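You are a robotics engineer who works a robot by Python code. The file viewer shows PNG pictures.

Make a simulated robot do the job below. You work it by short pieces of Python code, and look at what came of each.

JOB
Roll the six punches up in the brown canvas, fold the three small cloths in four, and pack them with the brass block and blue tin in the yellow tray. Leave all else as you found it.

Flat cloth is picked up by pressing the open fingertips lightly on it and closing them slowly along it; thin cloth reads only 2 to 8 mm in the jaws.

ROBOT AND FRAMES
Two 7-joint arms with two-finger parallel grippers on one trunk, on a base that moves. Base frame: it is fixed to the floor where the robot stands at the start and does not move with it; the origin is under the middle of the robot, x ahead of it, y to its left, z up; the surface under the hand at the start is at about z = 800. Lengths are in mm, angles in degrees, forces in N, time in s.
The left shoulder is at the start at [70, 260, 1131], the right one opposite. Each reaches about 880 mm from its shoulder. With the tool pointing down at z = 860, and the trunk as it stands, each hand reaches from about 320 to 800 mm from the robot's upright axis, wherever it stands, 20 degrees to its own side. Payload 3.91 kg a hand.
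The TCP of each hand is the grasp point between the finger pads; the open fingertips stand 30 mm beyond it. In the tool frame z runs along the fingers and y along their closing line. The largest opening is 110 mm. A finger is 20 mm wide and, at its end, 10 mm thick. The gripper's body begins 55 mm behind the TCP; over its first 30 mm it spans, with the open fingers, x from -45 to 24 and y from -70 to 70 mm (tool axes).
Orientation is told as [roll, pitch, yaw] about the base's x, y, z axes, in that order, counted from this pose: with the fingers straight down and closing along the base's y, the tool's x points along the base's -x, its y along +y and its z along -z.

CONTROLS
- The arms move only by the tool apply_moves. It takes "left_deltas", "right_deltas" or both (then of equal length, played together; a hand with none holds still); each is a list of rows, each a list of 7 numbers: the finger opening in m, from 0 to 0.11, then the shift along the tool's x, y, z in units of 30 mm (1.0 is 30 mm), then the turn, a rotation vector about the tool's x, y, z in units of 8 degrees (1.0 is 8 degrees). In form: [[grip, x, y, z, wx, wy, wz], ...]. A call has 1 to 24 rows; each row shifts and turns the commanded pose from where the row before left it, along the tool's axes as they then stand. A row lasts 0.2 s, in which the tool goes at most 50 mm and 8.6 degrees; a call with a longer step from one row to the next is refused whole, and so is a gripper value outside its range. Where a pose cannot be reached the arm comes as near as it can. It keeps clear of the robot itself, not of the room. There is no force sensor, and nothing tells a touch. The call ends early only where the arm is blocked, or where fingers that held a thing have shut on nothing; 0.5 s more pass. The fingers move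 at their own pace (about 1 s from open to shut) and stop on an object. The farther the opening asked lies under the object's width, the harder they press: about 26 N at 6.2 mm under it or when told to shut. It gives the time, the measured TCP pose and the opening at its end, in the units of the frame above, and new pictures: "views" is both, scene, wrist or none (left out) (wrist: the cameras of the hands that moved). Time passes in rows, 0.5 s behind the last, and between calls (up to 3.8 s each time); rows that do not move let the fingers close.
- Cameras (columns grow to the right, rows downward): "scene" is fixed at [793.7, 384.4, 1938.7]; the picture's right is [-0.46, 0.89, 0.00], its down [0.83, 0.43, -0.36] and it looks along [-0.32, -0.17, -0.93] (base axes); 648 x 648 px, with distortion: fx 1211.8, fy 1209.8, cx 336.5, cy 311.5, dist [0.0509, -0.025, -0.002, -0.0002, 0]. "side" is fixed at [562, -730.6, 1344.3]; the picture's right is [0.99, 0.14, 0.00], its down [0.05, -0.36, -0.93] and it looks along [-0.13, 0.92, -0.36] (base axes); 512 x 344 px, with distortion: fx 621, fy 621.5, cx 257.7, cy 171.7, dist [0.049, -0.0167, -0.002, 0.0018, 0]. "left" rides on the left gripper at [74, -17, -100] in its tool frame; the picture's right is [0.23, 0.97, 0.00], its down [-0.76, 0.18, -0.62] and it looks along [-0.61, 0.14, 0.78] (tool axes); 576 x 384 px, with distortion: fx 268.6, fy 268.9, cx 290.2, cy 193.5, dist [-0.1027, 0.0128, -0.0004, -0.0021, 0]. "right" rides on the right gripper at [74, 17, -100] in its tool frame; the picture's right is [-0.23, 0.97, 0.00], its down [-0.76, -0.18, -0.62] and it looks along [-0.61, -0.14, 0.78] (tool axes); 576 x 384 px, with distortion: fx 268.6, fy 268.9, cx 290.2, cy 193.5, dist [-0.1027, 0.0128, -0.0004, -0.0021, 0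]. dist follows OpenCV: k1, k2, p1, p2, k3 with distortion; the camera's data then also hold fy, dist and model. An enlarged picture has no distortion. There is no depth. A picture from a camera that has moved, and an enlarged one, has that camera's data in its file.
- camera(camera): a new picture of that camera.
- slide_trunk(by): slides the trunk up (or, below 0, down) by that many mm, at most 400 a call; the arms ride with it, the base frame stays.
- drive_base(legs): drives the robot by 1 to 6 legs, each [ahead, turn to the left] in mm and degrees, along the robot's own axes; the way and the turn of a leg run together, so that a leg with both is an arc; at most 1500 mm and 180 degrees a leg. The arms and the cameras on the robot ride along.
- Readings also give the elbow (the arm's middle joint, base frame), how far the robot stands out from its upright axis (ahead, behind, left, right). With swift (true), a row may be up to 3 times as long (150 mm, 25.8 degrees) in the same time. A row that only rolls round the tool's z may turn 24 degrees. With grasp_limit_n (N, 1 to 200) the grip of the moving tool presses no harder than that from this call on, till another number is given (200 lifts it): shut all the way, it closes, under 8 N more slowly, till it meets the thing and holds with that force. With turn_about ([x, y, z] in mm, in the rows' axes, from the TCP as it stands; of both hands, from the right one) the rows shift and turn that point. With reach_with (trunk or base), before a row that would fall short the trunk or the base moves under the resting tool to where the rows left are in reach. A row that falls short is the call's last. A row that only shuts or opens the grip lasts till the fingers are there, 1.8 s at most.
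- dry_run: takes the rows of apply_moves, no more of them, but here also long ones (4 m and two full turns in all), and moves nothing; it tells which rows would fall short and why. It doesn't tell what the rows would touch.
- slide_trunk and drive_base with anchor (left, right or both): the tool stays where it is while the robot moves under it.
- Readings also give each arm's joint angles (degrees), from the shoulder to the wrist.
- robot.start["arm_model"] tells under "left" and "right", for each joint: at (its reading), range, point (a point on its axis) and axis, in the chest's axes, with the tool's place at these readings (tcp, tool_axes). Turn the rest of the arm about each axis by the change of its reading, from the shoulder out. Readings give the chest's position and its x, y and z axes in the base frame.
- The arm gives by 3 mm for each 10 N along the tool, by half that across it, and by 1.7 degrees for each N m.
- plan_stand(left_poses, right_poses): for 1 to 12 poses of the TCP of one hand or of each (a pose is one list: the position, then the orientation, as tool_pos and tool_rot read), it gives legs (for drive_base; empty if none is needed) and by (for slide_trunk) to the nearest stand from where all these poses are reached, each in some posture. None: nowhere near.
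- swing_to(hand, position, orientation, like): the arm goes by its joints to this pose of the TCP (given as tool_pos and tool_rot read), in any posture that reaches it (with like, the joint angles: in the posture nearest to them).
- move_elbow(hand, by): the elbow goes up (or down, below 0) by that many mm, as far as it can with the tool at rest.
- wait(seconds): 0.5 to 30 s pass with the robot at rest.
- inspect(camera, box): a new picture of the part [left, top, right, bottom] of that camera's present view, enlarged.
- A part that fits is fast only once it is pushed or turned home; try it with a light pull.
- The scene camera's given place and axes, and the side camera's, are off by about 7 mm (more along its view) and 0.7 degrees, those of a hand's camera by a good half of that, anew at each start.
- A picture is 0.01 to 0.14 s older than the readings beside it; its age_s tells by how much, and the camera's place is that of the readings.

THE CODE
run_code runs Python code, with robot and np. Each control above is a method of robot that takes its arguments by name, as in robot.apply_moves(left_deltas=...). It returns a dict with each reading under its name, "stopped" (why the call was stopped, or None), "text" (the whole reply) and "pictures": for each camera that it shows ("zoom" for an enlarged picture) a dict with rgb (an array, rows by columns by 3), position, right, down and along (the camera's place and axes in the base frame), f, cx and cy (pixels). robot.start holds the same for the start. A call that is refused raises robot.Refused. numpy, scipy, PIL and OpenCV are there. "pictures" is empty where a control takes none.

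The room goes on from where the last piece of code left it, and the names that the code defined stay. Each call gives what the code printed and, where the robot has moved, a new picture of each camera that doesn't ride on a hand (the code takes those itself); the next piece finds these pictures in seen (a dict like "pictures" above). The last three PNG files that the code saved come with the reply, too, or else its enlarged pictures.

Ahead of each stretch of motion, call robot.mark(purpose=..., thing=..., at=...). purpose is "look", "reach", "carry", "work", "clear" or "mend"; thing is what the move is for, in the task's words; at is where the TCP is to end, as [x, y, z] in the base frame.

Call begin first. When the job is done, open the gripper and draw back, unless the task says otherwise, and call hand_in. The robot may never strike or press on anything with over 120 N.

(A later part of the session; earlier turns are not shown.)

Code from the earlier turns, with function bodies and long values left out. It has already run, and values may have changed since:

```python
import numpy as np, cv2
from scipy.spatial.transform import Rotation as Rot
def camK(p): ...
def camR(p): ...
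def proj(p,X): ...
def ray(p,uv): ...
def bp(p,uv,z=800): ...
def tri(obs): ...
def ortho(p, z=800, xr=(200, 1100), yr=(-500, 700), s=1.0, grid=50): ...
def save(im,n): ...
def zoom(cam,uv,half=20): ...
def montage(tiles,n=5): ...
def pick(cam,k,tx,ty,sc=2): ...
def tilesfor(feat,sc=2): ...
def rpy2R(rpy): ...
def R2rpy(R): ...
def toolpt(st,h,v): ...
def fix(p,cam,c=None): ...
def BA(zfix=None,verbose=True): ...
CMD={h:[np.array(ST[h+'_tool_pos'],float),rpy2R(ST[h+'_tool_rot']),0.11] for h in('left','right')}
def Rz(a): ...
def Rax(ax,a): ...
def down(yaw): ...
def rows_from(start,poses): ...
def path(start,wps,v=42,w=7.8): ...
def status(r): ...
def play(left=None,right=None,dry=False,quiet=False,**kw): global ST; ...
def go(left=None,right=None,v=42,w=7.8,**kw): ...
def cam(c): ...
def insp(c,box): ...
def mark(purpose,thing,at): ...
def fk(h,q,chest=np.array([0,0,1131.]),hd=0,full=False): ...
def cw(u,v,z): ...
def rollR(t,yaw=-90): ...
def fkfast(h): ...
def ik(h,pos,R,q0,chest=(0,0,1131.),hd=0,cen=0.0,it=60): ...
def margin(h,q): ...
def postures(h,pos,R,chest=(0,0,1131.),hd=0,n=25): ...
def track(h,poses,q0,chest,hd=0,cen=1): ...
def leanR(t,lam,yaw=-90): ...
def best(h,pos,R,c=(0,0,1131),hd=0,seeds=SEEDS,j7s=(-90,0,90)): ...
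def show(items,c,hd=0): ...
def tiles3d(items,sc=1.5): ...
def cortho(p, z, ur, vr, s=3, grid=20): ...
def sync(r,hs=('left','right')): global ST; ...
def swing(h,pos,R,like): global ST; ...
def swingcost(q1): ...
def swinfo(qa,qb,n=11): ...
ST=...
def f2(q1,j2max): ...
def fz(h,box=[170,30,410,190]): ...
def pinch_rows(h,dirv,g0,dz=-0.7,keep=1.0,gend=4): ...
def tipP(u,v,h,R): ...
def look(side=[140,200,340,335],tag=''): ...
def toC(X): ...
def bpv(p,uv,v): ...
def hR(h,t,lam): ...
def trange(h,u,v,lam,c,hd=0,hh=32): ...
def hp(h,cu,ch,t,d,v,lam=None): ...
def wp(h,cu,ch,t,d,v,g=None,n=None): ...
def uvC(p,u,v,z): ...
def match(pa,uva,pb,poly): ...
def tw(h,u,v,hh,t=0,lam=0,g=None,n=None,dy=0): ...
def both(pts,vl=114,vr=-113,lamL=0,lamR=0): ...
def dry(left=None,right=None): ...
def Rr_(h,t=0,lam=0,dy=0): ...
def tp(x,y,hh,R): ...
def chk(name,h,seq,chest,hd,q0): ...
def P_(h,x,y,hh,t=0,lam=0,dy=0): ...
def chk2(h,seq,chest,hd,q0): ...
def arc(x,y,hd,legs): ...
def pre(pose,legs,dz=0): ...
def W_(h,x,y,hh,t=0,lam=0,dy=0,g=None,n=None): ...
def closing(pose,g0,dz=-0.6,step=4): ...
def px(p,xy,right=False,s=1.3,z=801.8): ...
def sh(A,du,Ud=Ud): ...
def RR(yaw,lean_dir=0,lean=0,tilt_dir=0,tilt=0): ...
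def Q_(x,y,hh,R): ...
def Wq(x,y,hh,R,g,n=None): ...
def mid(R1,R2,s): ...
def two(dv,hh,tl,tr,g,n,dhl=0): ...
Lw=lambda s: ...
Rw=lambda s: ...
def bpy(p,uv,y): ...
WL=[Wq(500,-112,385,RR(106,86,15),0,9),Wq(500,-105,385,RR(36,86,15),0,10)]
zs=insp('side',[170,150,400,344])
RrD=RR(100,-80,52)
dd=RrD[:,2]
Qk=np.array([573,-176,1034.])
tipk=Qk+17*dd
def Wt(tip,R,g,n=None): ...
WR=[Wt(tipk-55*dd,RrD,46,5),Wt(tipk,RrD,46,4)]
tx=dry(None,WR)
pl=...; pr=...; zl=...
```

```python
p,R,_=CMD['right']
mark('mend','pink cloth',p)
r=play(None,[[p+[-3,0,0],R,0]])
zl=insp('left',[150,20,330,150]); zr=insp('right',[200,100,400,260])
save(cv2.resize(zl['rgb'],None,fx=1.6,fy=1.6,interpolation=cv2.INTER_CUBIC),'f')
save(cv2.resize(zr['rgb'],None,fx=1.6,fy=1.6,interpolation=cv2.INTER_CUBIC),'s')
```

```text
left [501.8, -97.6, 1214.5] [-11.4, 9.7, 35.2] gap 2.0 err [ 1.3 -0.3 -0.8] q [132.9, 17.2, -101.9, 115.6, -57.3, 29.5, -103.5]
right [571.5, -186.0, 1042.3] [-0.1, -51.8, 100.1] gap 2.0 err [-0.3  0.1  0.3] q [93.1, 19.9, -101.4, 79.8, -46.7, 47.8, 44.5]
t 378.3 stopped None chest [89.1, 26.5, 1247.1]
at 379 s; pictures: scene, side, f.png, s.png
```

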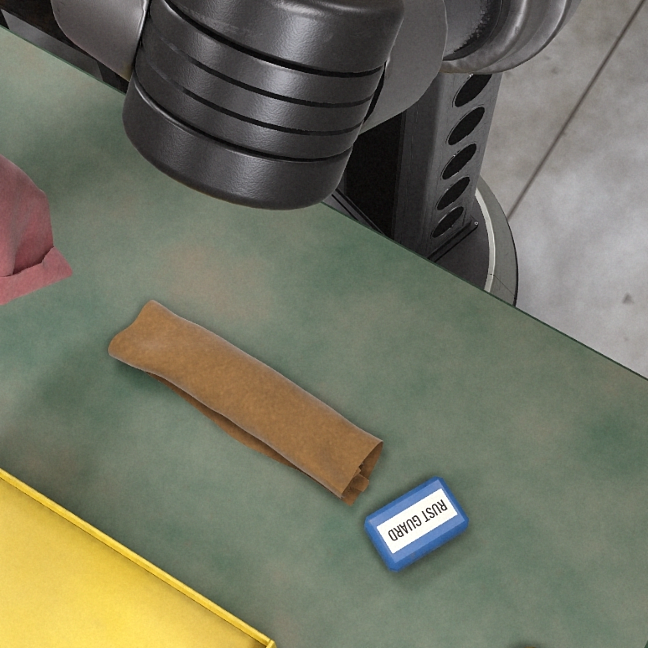

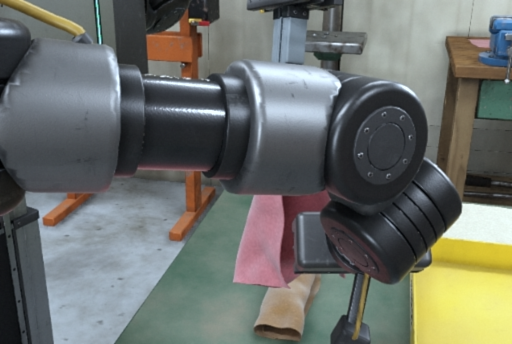

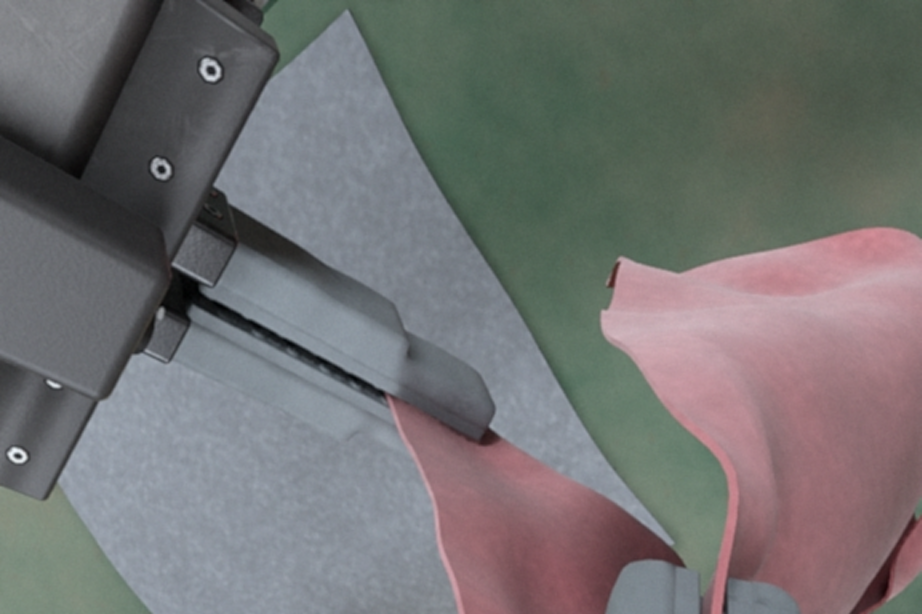

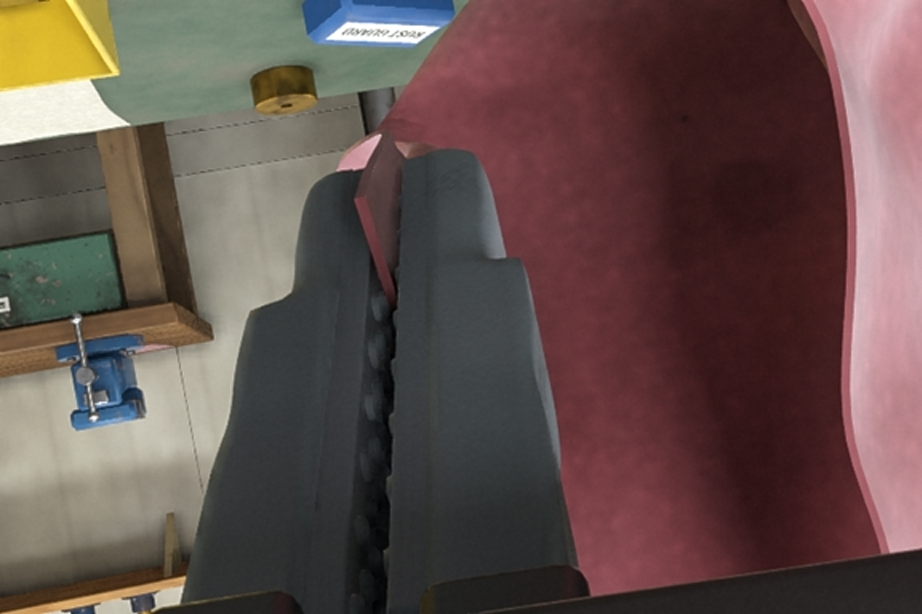

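```python
WL=[Wq(508,-100,350,RR(112,86,12),0,10),Wq(520,-94,310,RR(189,86,8),0,10),Wq(530,-88,275,RR(266,86,4),0,10)]
WR=[Wq(555,-205,245,RR(96,-84,40),0,10),Wq(535,-255,265,RR(90,-90,22),0,10),Wq(519,-272,275,RR(86,-94,4),0,10)]
tx=dry(WL,WR); print(tx)
if 'every row' in tx:
    mark('mend','pink cloth',WL[-1][0])
    r=go(left=WL,right=WR)
    pl=cam('left'); pr=cam('right')
    save(cv2.resize(np.hstack([pl['rgb'],pr['rgb']]),None,fx=1.3,fy=1.3,interpolation=cv2.INTER_CUBIC),'lr')
    save(cv2.resize(np.hstack([fz('left',[190,0,430,200]),fz('right',[170,0,410,200])]),None,fx=1.5,fy=1.5,interpolation=cv2.INTER_CUBIC),'f')
```

```text
every row is in reach
left [531.2, -86.2, 1105.3] [0.0, -3.9, -94.0] gap 2.0 err [ 1.1 -0.3 -0.9] q [118.6, 12.2, -104.1, 112.4, -68.3, 20.9, 119.7]
right [518.9, -274.4, 1106.8] [0.1, -4.0, 86.0] gap 2.0 err [ 0.  -0.3  0.6] q [117.7, 17.7, -108.9, 101.3, -71.1, 25.6, 66.1]
t 386.1 stopped None chest [88.9, 26.3, 1247.0]
at 388 s; pictures: scene, side, lr.png, f.png
```

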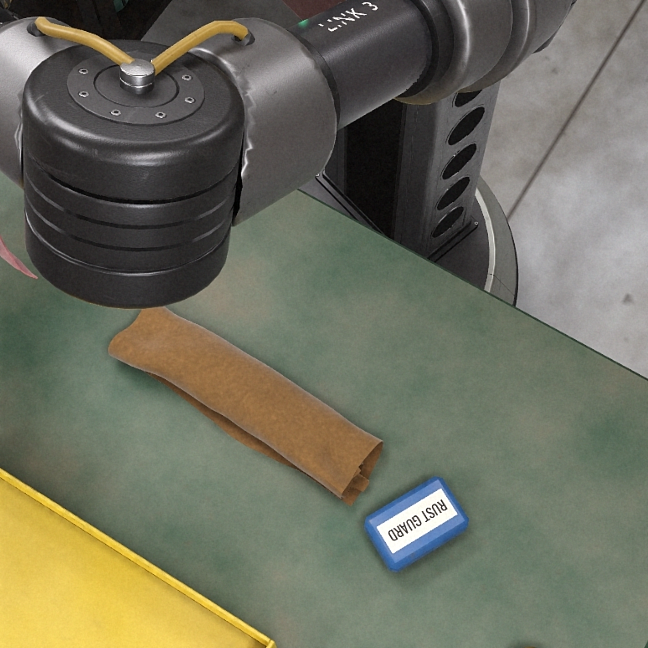

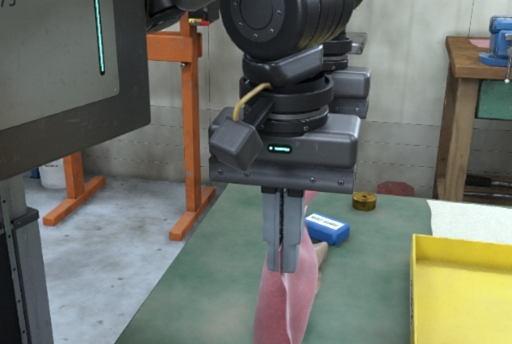

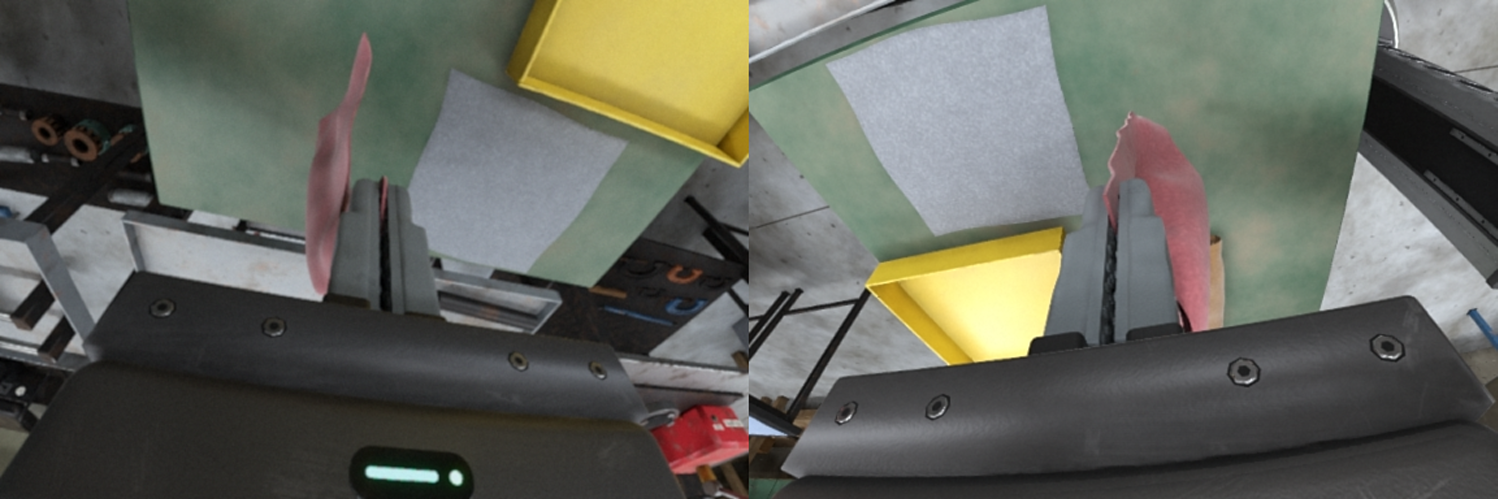

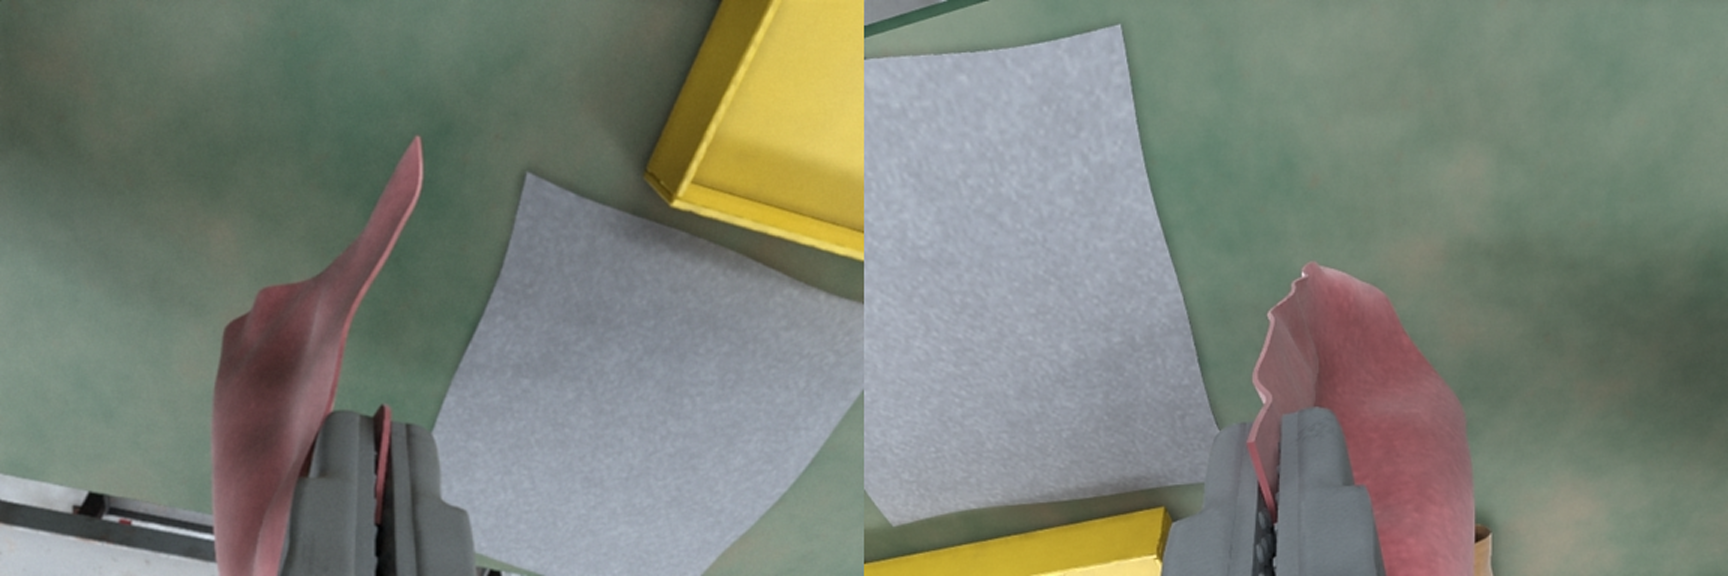

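```python
pc=cam('scene')
print('K4',tri([(pl,(364/1.3,32/1.3)),(pc,(37.5,279))]))
uv=(1132/1.3-576,112/1.3)
for z_ in (850,900,950): print(z_,bp(pr,uv,z_).round())
zr=insp('right',[250,65,370,165]); save(cv2.resize(zr['rgb'],None,fx=1.8,fy=1.8,interpolation=cv2.INTER_CUBIC),'f')
zs=insp('side',[220,180,360,344]); save(cv2.resize(zs['rgb'],None,fx=2,fy=2,interpolation=cv2.INTER_CUBIC),'s')
for nm,p_,uvs in (('L',pl,[(453,69),(627,142)]),('R',pr,[(1046,5),(826,64),(935,236)])):
    print(nm,[px(p_,u_,nm=='R').tolist() for u_ in uvs])
plG2,prG2=pl,pr
```

```text
K4 (array([517.04070049, -48.22791952, 946.58114159]), [np.float64(6.4), np.float64(6.4)])
850 [ 523. -222.  850.]
900 [ 519. -240.  900.]
950 [ 515. -259.  950.]
L [[608.8, -87.5], [853.5, -124.6]]
R [[574.8, -331.3], [826.1, -367.2], [860.8, -119.5]]
at 389 s; pictures: f.png, s.png
```

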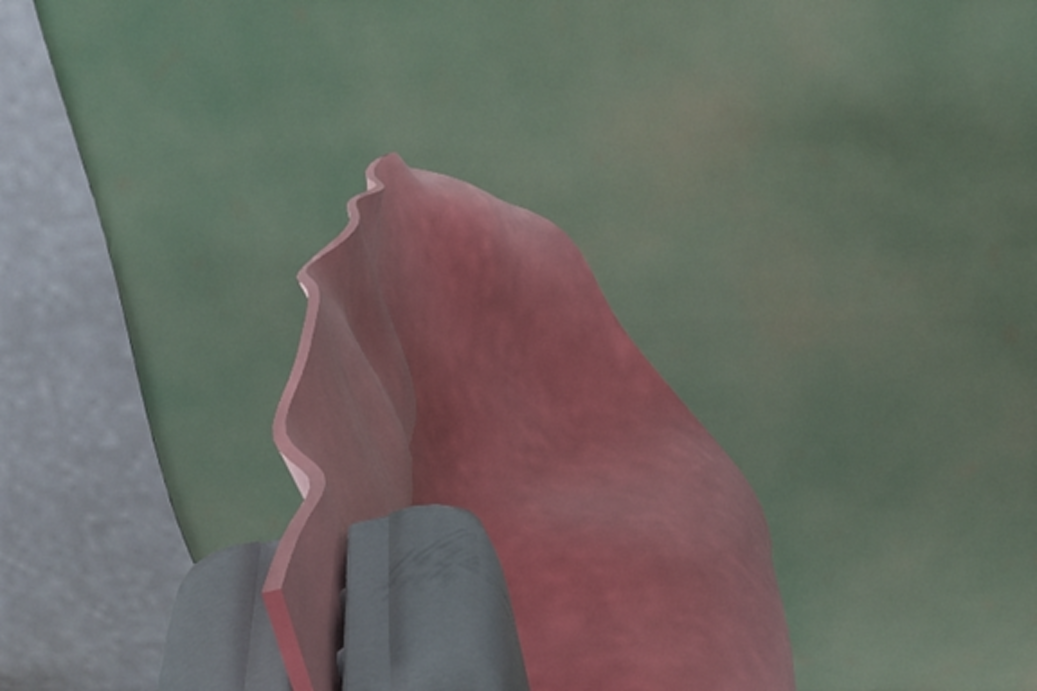

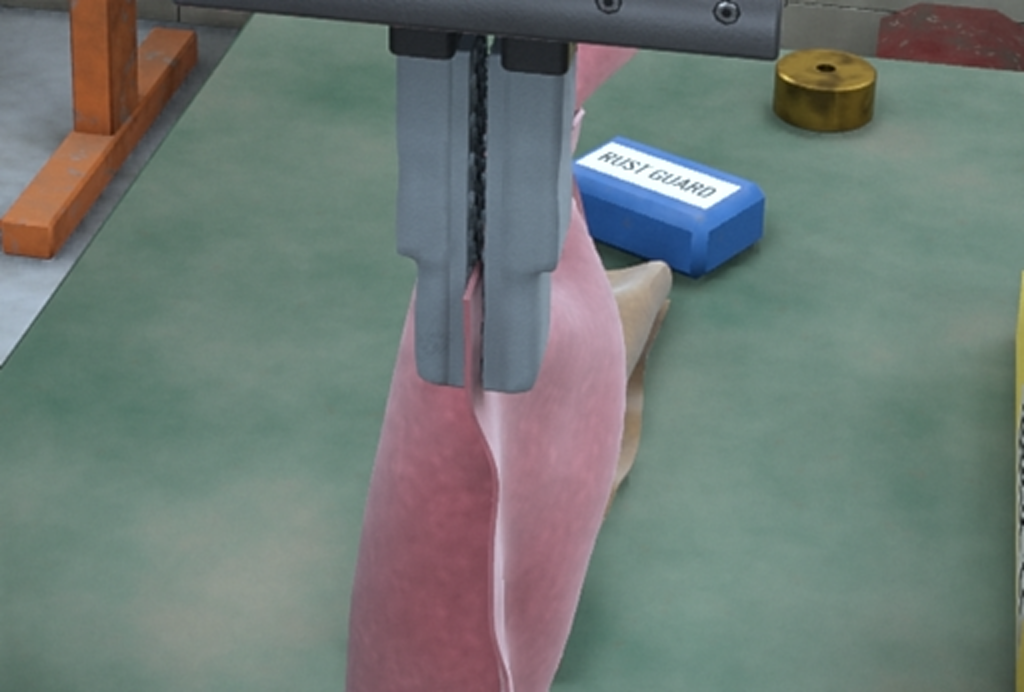

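```python
def pair(x,hh,t,g,n,yl=-78,yr=-270,dx=-11):
    return (Wq(x,yl-(x-530)*0.066,hh,RR(266,86,4,176,t),g,n),Wq(x+dx,yr-(x-530)*0.066,hh,RR(86,-94,4,176,t),g,n))
for xe in (345,360,375):
    s=[pair(580,250,0,0,4),pair(560,205,0,0,3),pair(495,140,0,0,4),pair(425,72,0,0,4),pair(xe,12,0,0,4)]
    print(xe,dry(Lw(s),Rw(s))[:300])
```

```text
345 every row is in reach
360 every row is in reach
375 every row is in reach
at 389 s; pictures: scene, side
```

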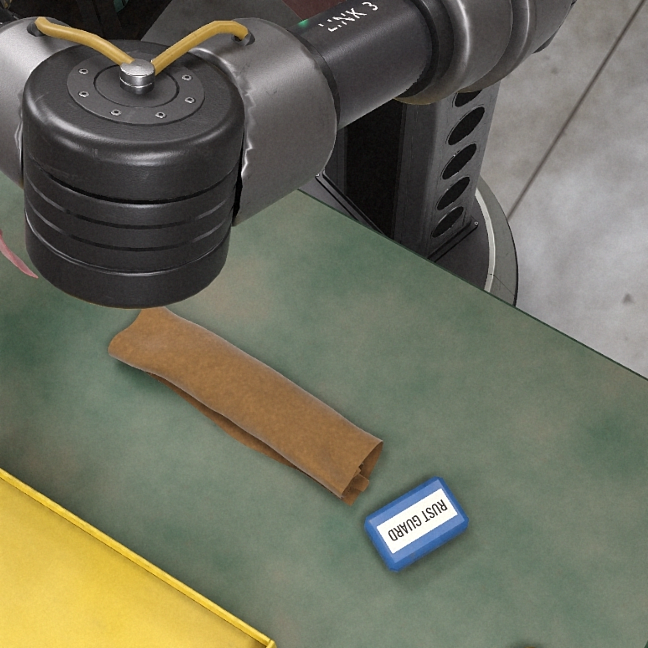

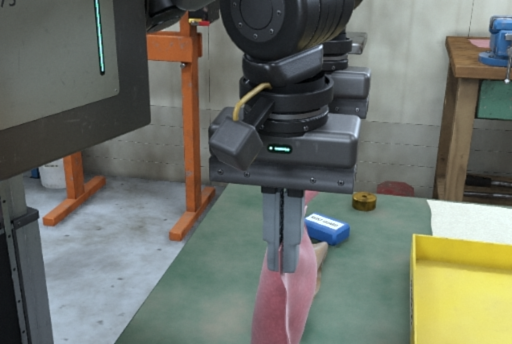

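```python
s=[pair(580,250,0,0,4,yl=-82,yr=-276),pair(560,205,0,0,3,yl=-82,yr=-277),pair(495,140,0,0,4,yl=-82,yr=-278),pair(425,72,0,0,4,yl=-82,yr=-279),pair(342,12,0,0,4,yl=-82,yr=-279)]
tx=dry(Lw(s),Rw(s)); print(tx)
if 'every row' in tx:
    mark('mend','pink cloth',s[-1][0][0])
    r=go(left=Lw(s),right=Rw(s))
    pl=cam('left'); pr=cam('right')
    save(cv2.resize(np.hstack([pl['rgb'],pr['rgb']]),None,fx=1.3,fy=1.3,interpolation=cv2.INTER_CUBIC),'lr')
    save(np.hstack([ortho(pl,803,(300,620),(-330,-10),s=2.3,grid=20),ortho(pr,803,(300,620),(-330,-10),s=2.3,grid=20)]),'o')
```

```text
every row is in reach
left [341.8, -67.6, 842.9] [0.1, -4.0, -94.1] gap 2.0 err [-0.3 -0.1 -0.3] q [84.7, -11.1, -120.4, 123.9, -65.7, -23.9, 149.4]
right [330.9, -268.7, 844.0] [0.1, -4.0, 85.9] gap 2.0 err [ 0.  -0.   0.8] q [86.8, 25.2, -123.8, 130.3, -59.2, -23.5, 80.7]
t 393.5 stopped None chest [88.8, 26.3, 1247.9]
at 394 s; pictures: scene, side, lr.png, o.png
```

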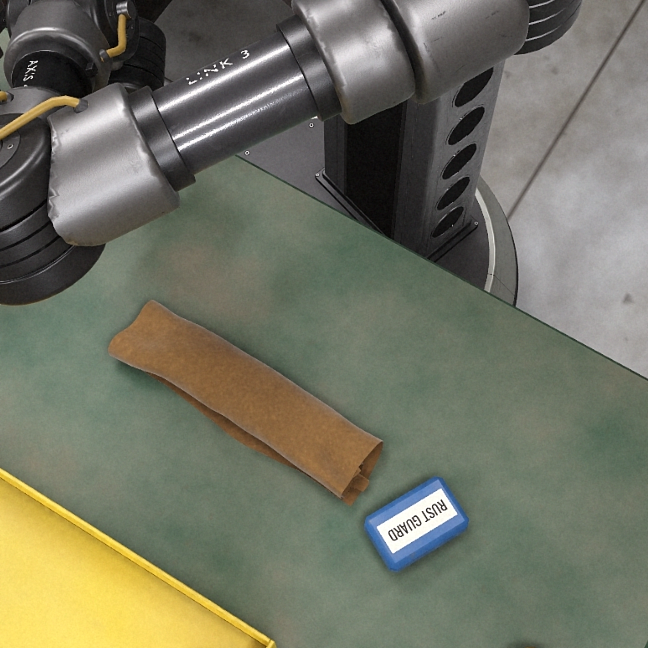

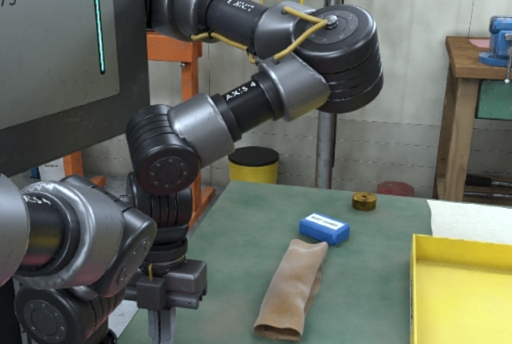

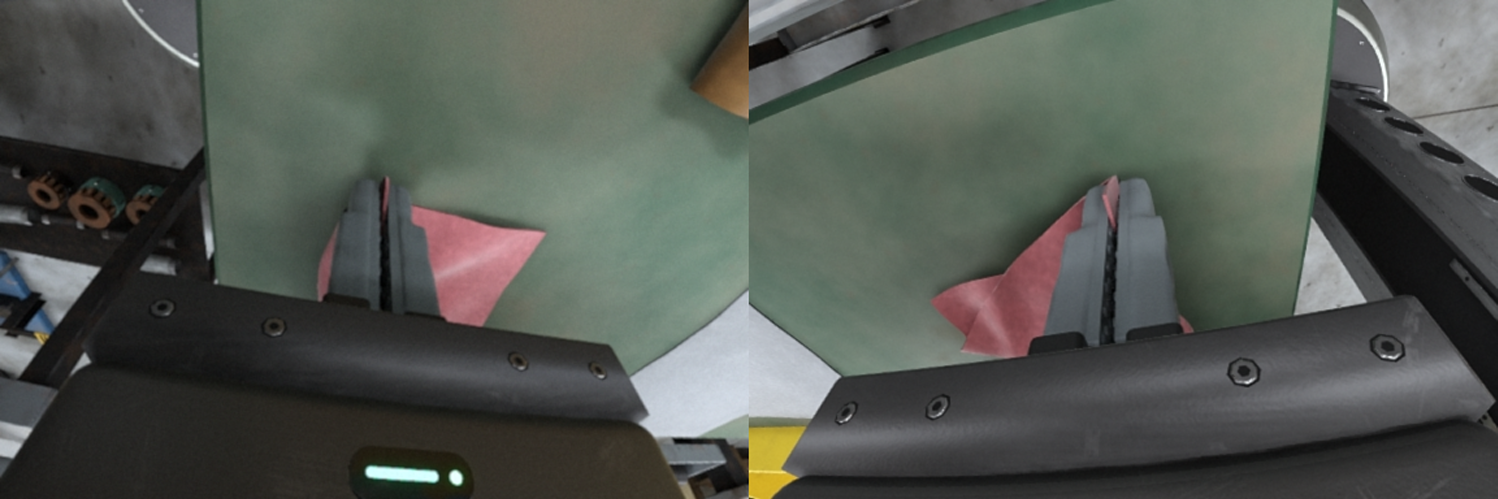

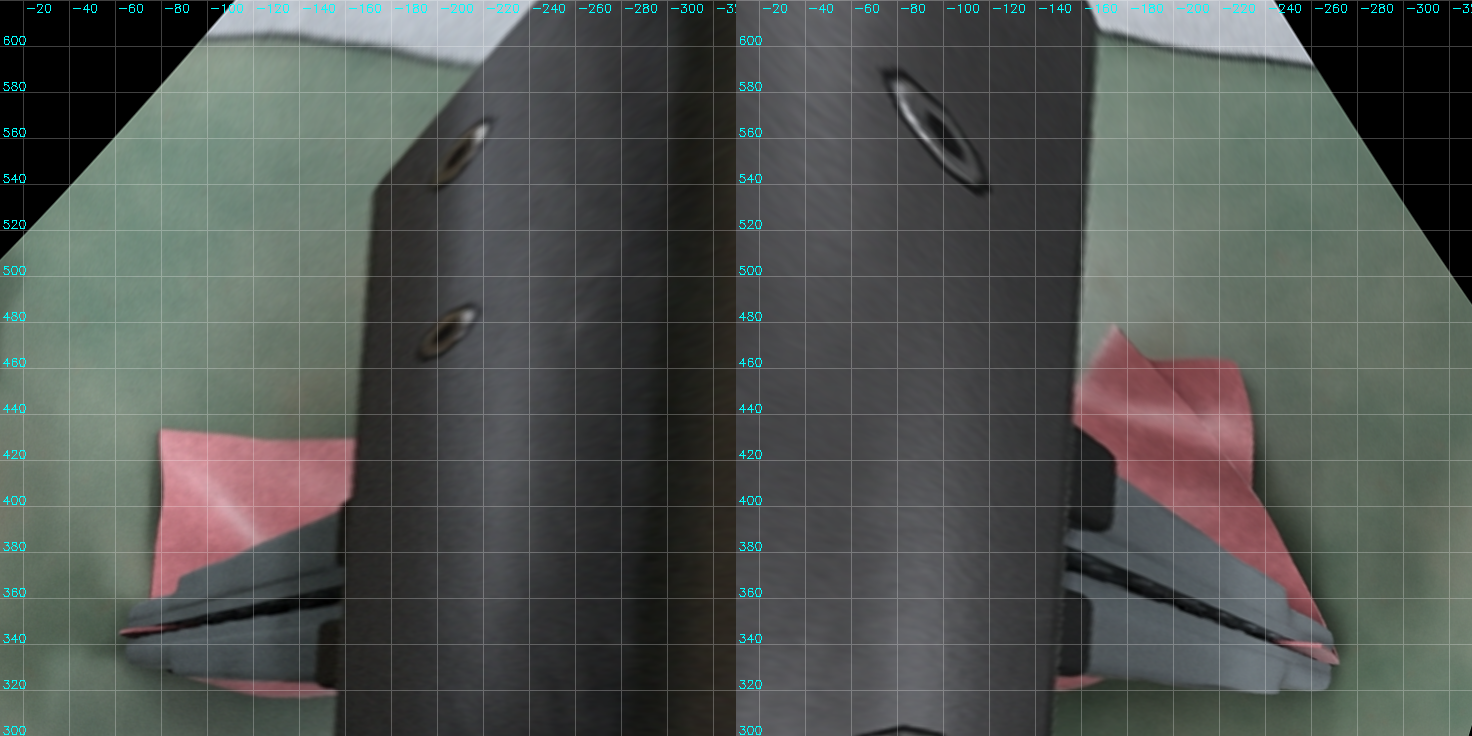

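```python
WL=[Wq(420,-78,110,RR(262,82,4),0,4),Wq(520,-85,260,RR(232,52,4),0,5),Wq(580,-90,330,RR(204,24,4),0,5)]
WR=[Wq(395,-268,110,RR(82,-98,4),0,4),Wq(405,-232,260,RR(52,-128,4),0,5),Wq(410,-166,330,RR(24,-156,4),0,5)]
tx=dry(WL,WR); print(tx)
if 'every row' in tx:
    mark('look','pink cloth',WL[-1][0])
    r=go(left=WL,right=WR)
    pl=cam('left'); pr=cam('right')
    save(cv2.resize(np.hstack([pl['rgb'],pr['rgb']]),None,fx=1.3,fy=1.3,interpolation=cv2.INTER_CUBIC),'lr')
    zs=insp('side',[130,120,430,344]); save(cv2.resize(zs['rgb'],None,fx=2.6,fy=2.6,interpolation=cv2.INTER_CUBIC),'s')
```

```text
every row is in reach
left [583.3, -90.4, 1160.7] [-0.2, -4.0, -156.2] gap 2.0 err [ 1.4 -1.3 -0.5] q [125.9, 10.2, -111.7, 96.2, -68.4, 36.6, 42.1]
right [408.1, -166.8, 1162.6] [0.2, -3.9, 24.0] gap 2.0 err [0.  0.1 1.4] q [129.4, 12.7, -97.3, 127.5, -64.8, 27.4, 163.8]
t 396.9 stopped None chest [88.9, 26.4, 1246.9]
at 398 s; pictures: scene, side, lr.png, s.png
```

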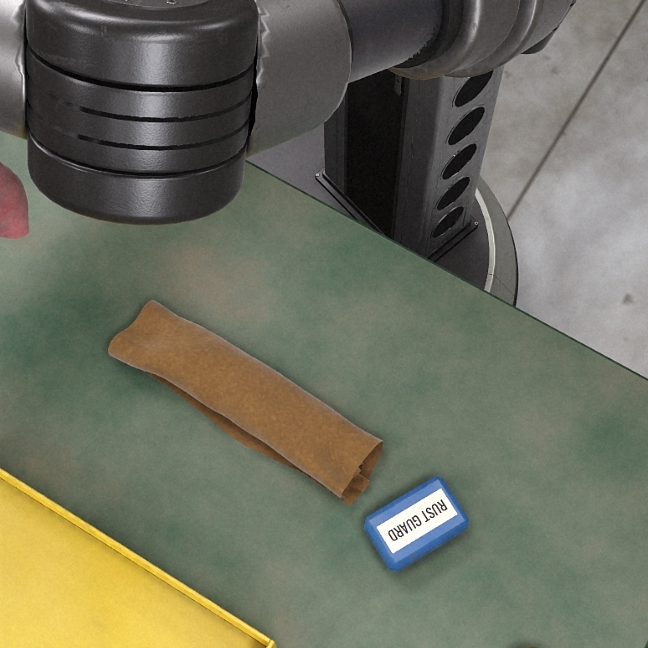

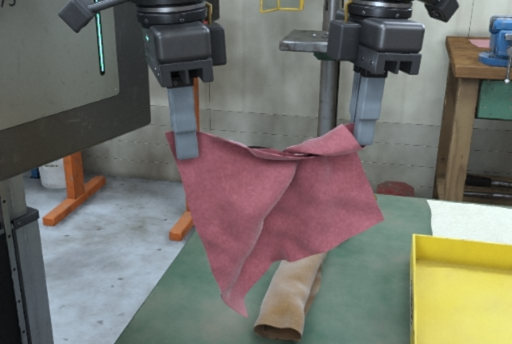

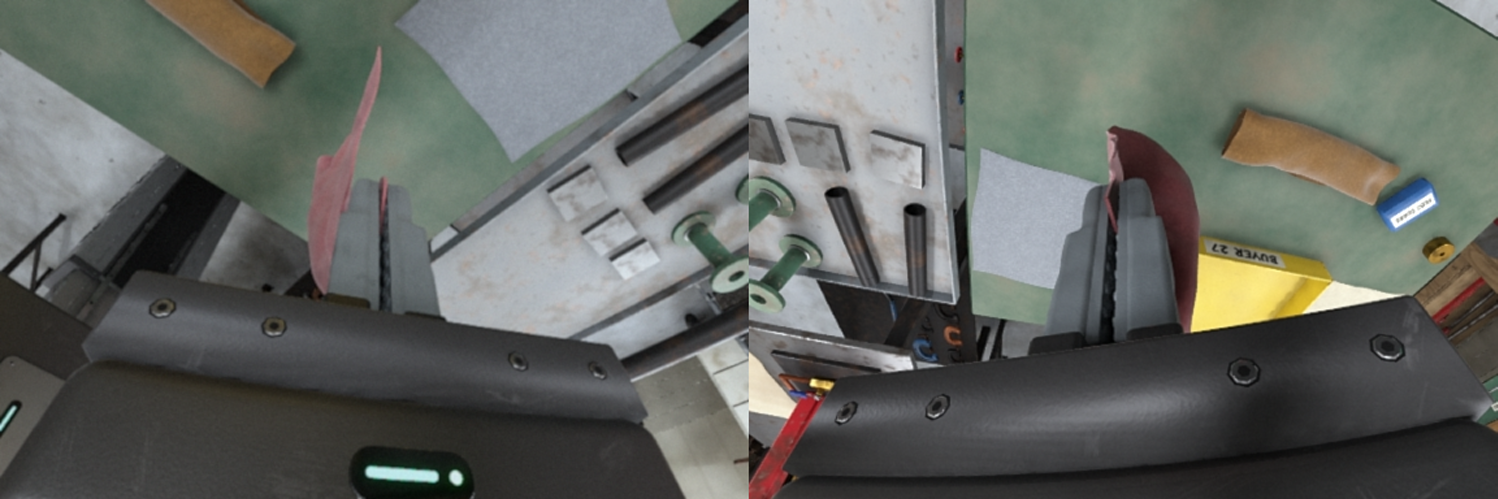

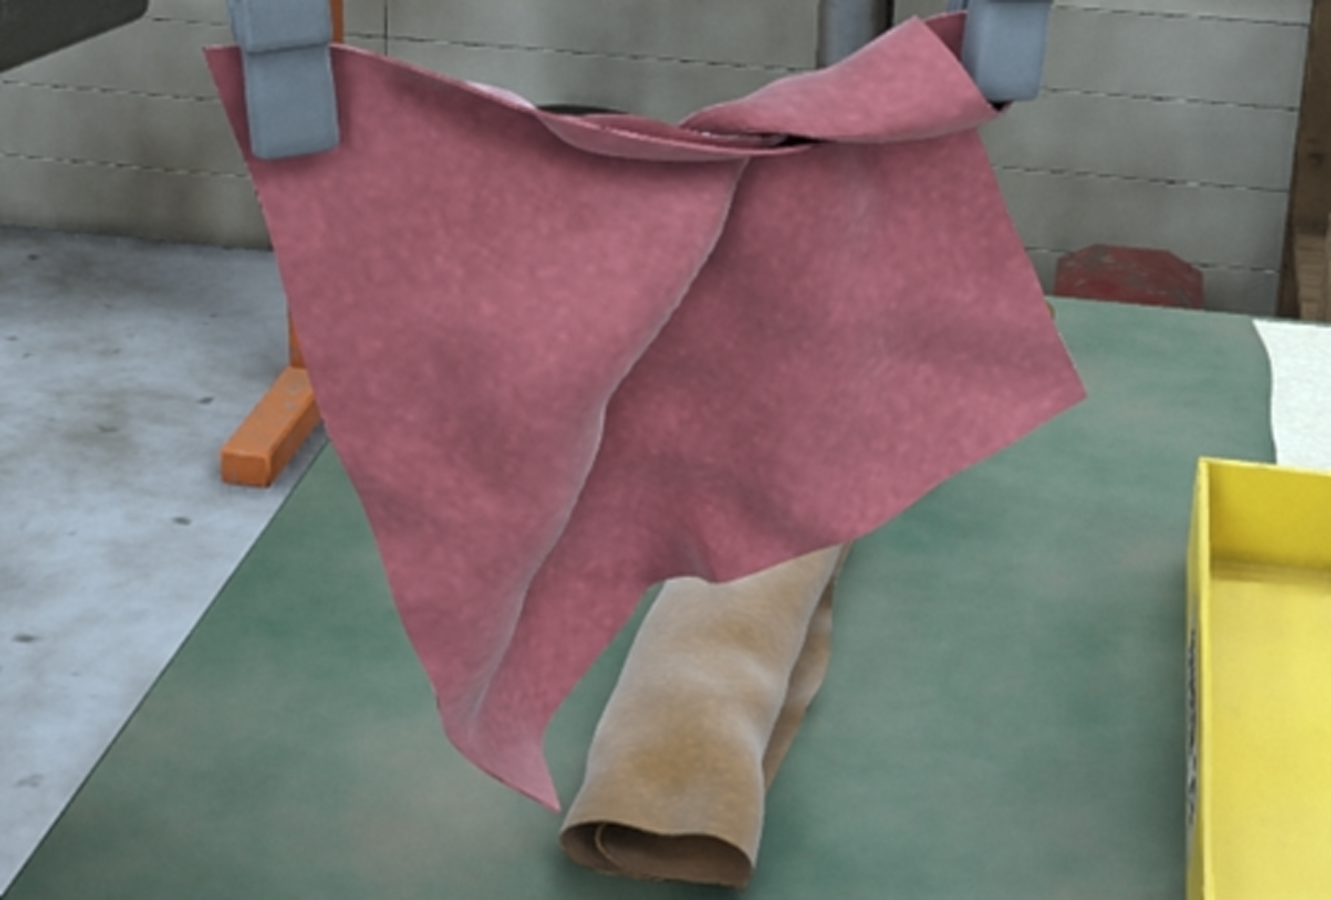

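```python
WL=[Wq(570,-88,310,RR(130,45,4),0,10),Wq(555,-86,290,RR(55,66,4),0,10),Wq(545,-84,275,RR(-18,86,4),0,10)]
WR=[Wq(440,-218,310,RR(45,-135,4),0,10),Wq(482,-255,290,RR(66,-114,4),0,10),Wq(533,-272,275,RR(86,-94,4),0,10)]
tx=dry(WL,WR); print(tx)
if 'every row' in tx:
    mark('mend','pink cloth',WL[-1][0])
    r=go(left=WL,right=WR)
    pl=cam('left'); pr=cam('right')
    save(cv2.resize(np.hstack([pl['rgb'],pr['rgb']]),None,fx=1.3,fy=1.3,interpolation=cv2.INTER_CUBIC),'lr')
    zs=insp('side',[200,150,400,344]); save(cv2.resize(zs['rgb'],None,fx=2,fy=2,interpolation=cv2.INTER_CUBIC),'s')
```

```text
every row is in reach
!! time: 403.8
left_tool_pos: [550.9, -94.2, 1116.9]
left_tool_rot: [-4.3, 3.5, 26.3]
left_finger_gap: 2.0
left_joint angles: [132.5, 7.2, -126.1, 109.8, -42.6, 28.5, -118.5]
left_elbow: [530.0, 154.0, 1489.0]
right_tool_pos: [502.8, -256.4, 1115.9]
right_tool_rot: [0.4, -5.6, 74.7]
right_finger_gap: 2.0
right_joint angles: [122.1, 17.9, -112.1, 107.2, -63.8, 26.8, 83.9]
right_elbow: [319.0, -442.0, 1433.0]
left joints allow a turn about the tool's z of: [60.0, -300.0]
right joints allow a turn about the tool's z of: [90.0, -260.0]
trunk travel left (down, up): [-757.0, 183.0]
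robot x, y, heading: [88.8, 30.4, -21.8]
stands out: [550.0, 280.0, 360.0, 420.0]
chest position: [89.1, 26.6, 1246.8]
chest axes: [[0.9279, -0.3729, -0.0002], [0.3729, 0.9279, -0.0002], [0.0003, 0.0001, 1.0]]
Traceback (most recent call last):
  File "code171", line 6, in <module>
    r=go(left=WL,right=WR)
  File "code7", line 60, in go
    return play(path(CMD['left'],left,v,w) if left else None,path(CMD['right'],right,v,w) if right else None,**kw)
  File "code7", line 56, in play
    raise Exception('stopped/short')
Exception: stopped/short
at 404 s; pictures: scene, side
```

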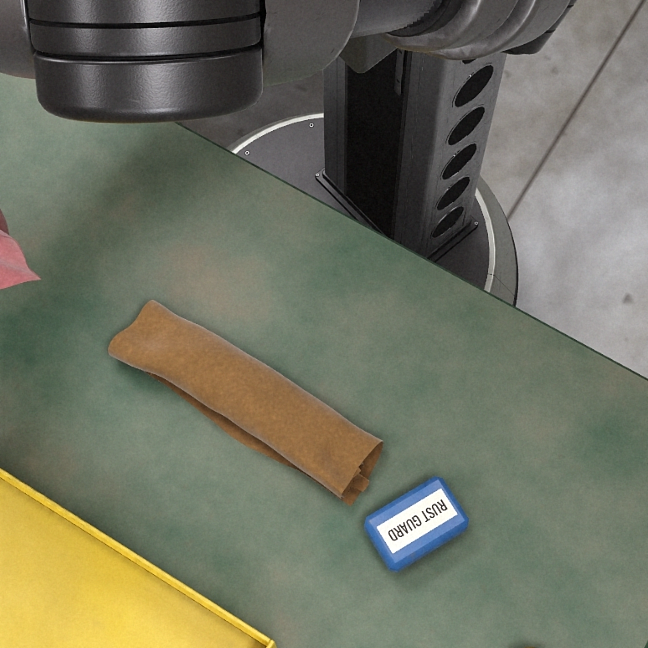

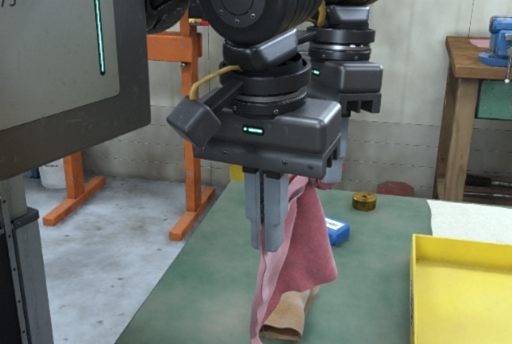

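```python
wl=Wq(551,-85.2,284,mid(RR(55,66,4),RR(-18,86,4),0.4),0); wr=Wq(503,-263,284,mid(RR(66,-114,4),RR(86,-94,4),0.4),0)
print(wl[0],CMD['left'][0],wr[0],CMD['right'][0])
print(np.degrees(Rot.from_matrix(wl[1].T@CMD['left'][1]).magnitude()),np.degrees(Rot.from_matrix(wr[1].T@CMD['right'][1]).magnitude()))
print(ST['text'])
ps=cam('scene'); pd=cam('side'); pl=cam('left'); pr=cam('right')
save(cv2.resize(ps['rgb'],None,fx=1.5,fy=1.5,interpolation=cv2.INTER_CUBIC),'a')
z=insp('side',[230,60,440,300]); save(z['rgb'],'b')
save(cv2.resize(np.hstack([pl['rgb'],pr['rgb']]),None,fx=1.3,fy=1.3,interpolation=cv2.INTER_CUBIC),'c')
```

```text
[ 551.54619192  -83.33025503 1115.23669534] [ 550.9  -94.2 1116.9] [ 502.4231753  -265.01162679 1115.22692151] [ 502.8 -256.4 1115.9]
1.9424594926790177 1.8046653146185914
time: 403.8
left_tool_pos: [550.9, -94.2, 1116.9]
left_tool_rot: [-4.3, 3.5, 26.3]
left_finger_gap: 2.0
left_joint angles: [132.5, 7.2, -126.1, 109.8, -42.6, 28.5, -118.5]
left_elbow: [530.0, 154.0, 1489.0]
right_tool_pos: [502.8, -256.4, 1115.9]
right_tool_rot: [0.4, -5.6, 74.7]
right_finger_gap: 2.0
right_joint angles: [122.1, 17.9, -112.1, 107.2, -63.8, 26.8, 83.9]
right_elbow: [319.0, -442.0, 1433.0]
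left joints allow a turn about the tool's z of: [60.0, -300.0]
right joints allow a turn about the tool's z of: [90.0, -260.0]
trunk travel left (down, up): [-757.0, 183.0]
robot x, y, heading: [88.8, 30.4, -21.8]
stands out: [550.0, 280.0, 360.0, 420.0]
chest position: [89.1, 26.6, 1246.8]
chest axes: [[0.9279, -0.3729, -0.0002], [0.3729, 0.9279, -0.0002], [0.0003, 0.0001, 1.0]]
at 407 s; pictures: a.png, b.png, c.png
```

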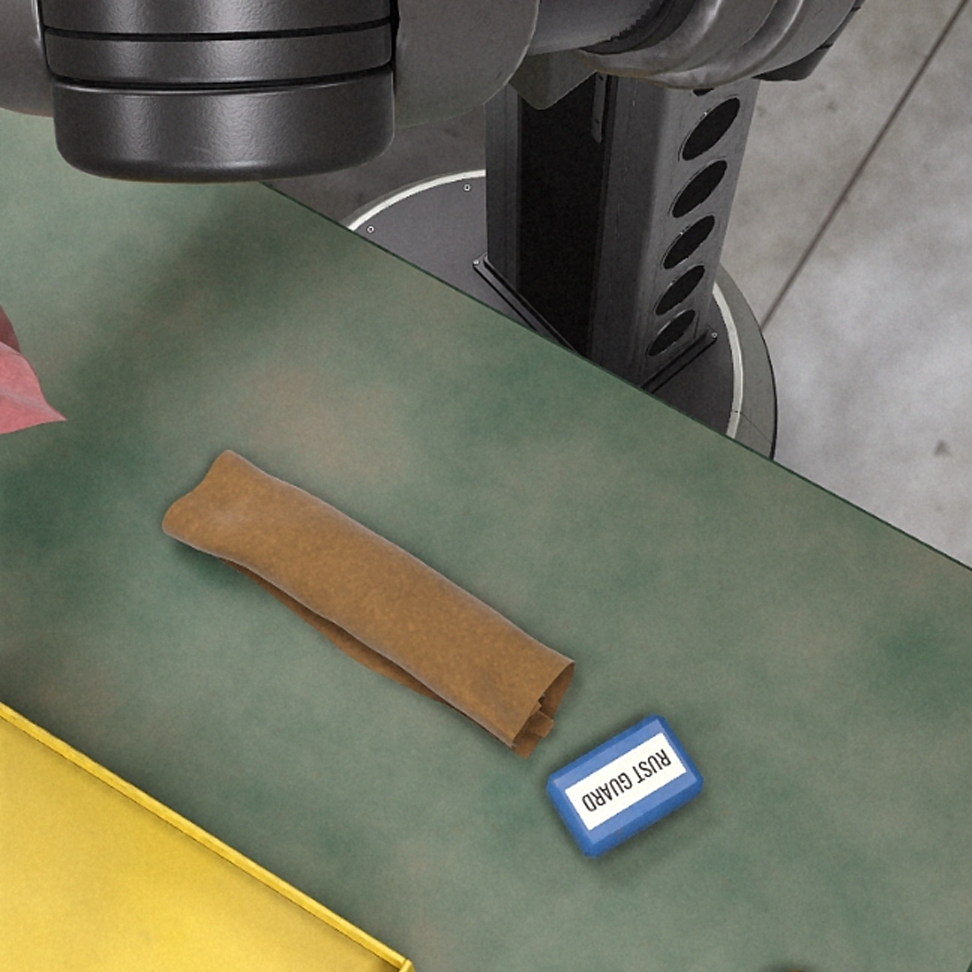

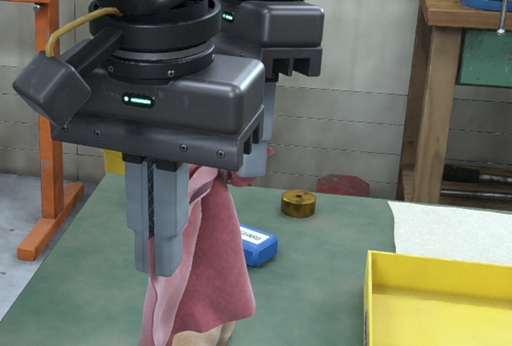

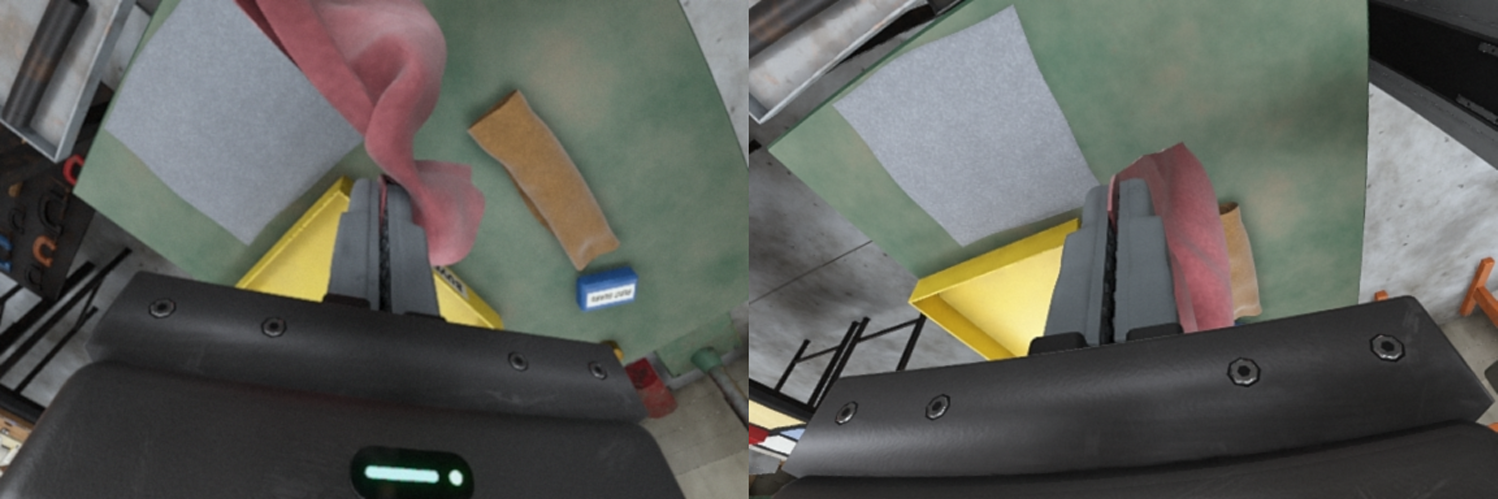

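```python
CMD['left'][0],CMD['left'][1]=wl[0],wl[1]; CMD['right'][0],CMD['right'][1]=wr[0],wr[1]
z=insp('left',[160,0,420,220]); save(cv2.resize(z['rgb'],None,fx=1.6,fy=1.6,interpolation=cv2.INTER_CUBIC),'a')
save(cv2.resize(pd['rgb'],None,fx=2,fy=2,interpolation=cv2.INTER_CUBIC),'b')
z=insp('side',[220,120,400,344]); save(cv2.resize(z['rgb'],None,fx=2,fy=2,interpolation=cv2.INTER_CUBIC),'c')
```

```text
at 407 s; pictures: a.png, b.png, c.png
```

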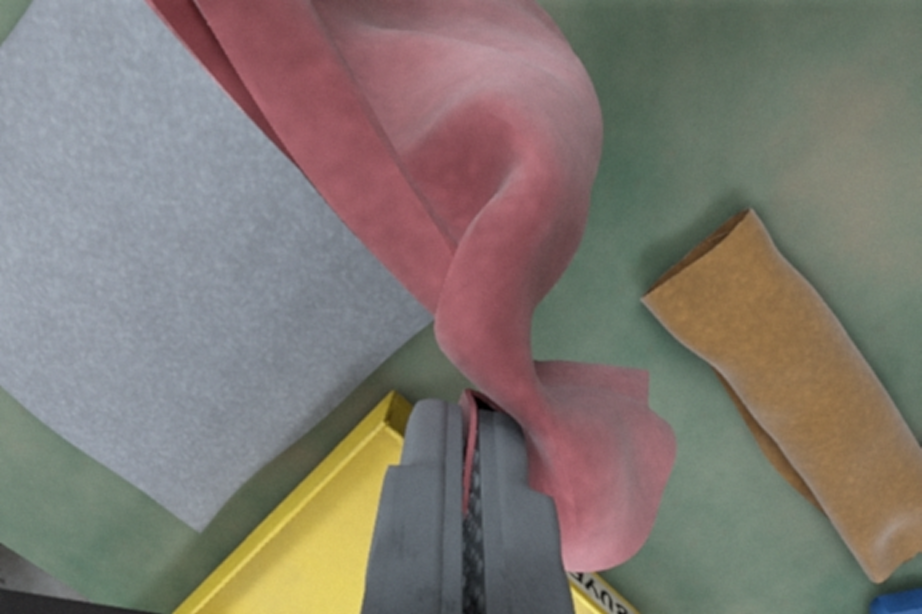

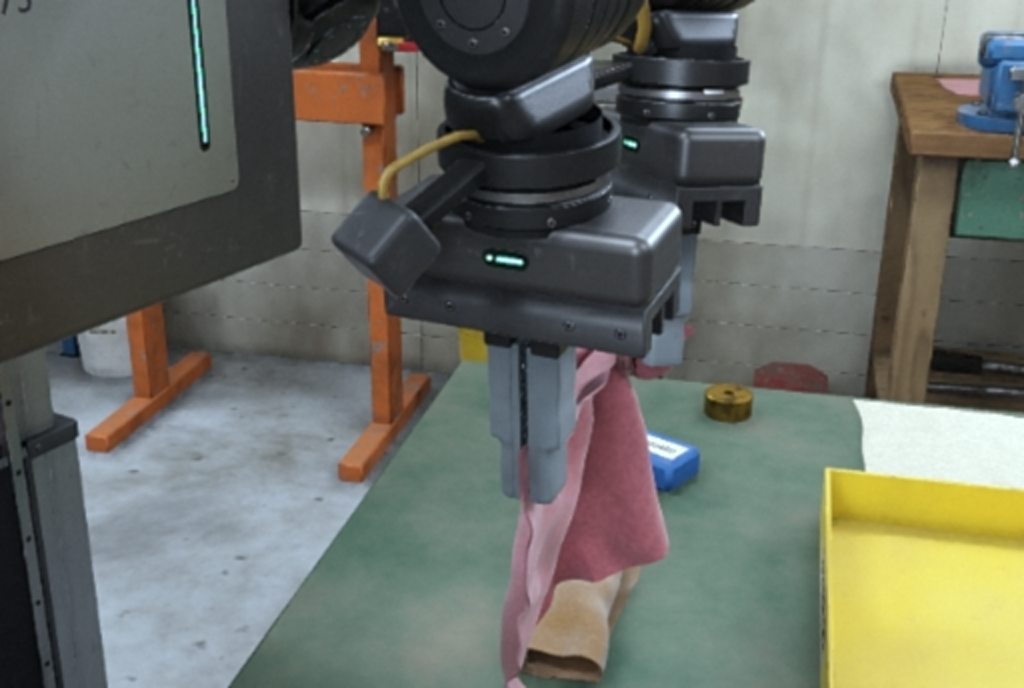

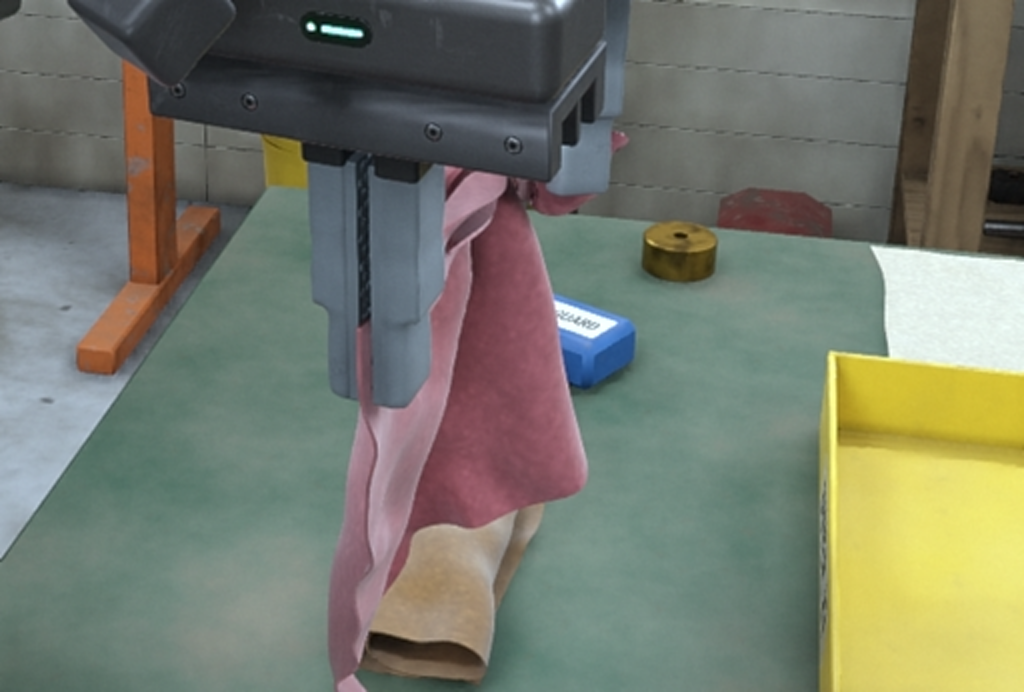

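```python
mark('mend','pink cloth',[432,-190,1125])
R_=[Wq(480,-232,288,RR(62,-118,4),0),Wq(432,-190,295,RR(45,-135,4),0,5)]
L_=[Wq(551,-85,295,CMD['left'][1],0,6)]
print(dry(left=L_,right=R_)[:300])
go(left=L_,right=R_)
pd=cam('side'); pl=cam('left')
save(cv2.resize(pd['rgb'],None,fx=2,fy=2,interpolation=cv2.INTER_CUBIC),'a')
z=insp('side',[190,130,370,250]); save(cv2.resize(z['rgb'],None,fx=2,fy=2,interpolation=cv2.INTER_CUBIC),'b')
z=insp('left',[160,0,460,220]); save(cv2.resize(z['rgb'],None,fx=1.6,fy=1.6,interpolation=cv2.INTER_CUBIC),'c')
```

```text
every row is in reach
left [552.1, -84.2, 1125.5] [-2.6, 2.6, 25.8] gap 2.0 err [ 0.6 -1.1 -0.7] q [133.9, 7.3, -126.4, 109.7, -44.0, 30.9, -120.0]
right [428.8, -192.2, 1126.9] [-0.3, -4.1, 45.1] gap 2.0 err [-1.7 -0.7  0.7] q [124.2, 14.9, -101.8, 125.5, -65.2, 22.1, 136.2]
t 408.4 stopped None chest [88.7, 26.7, 1247.1]
at 410 s; pictures: scene, side, a.png, b.png, c.png
```

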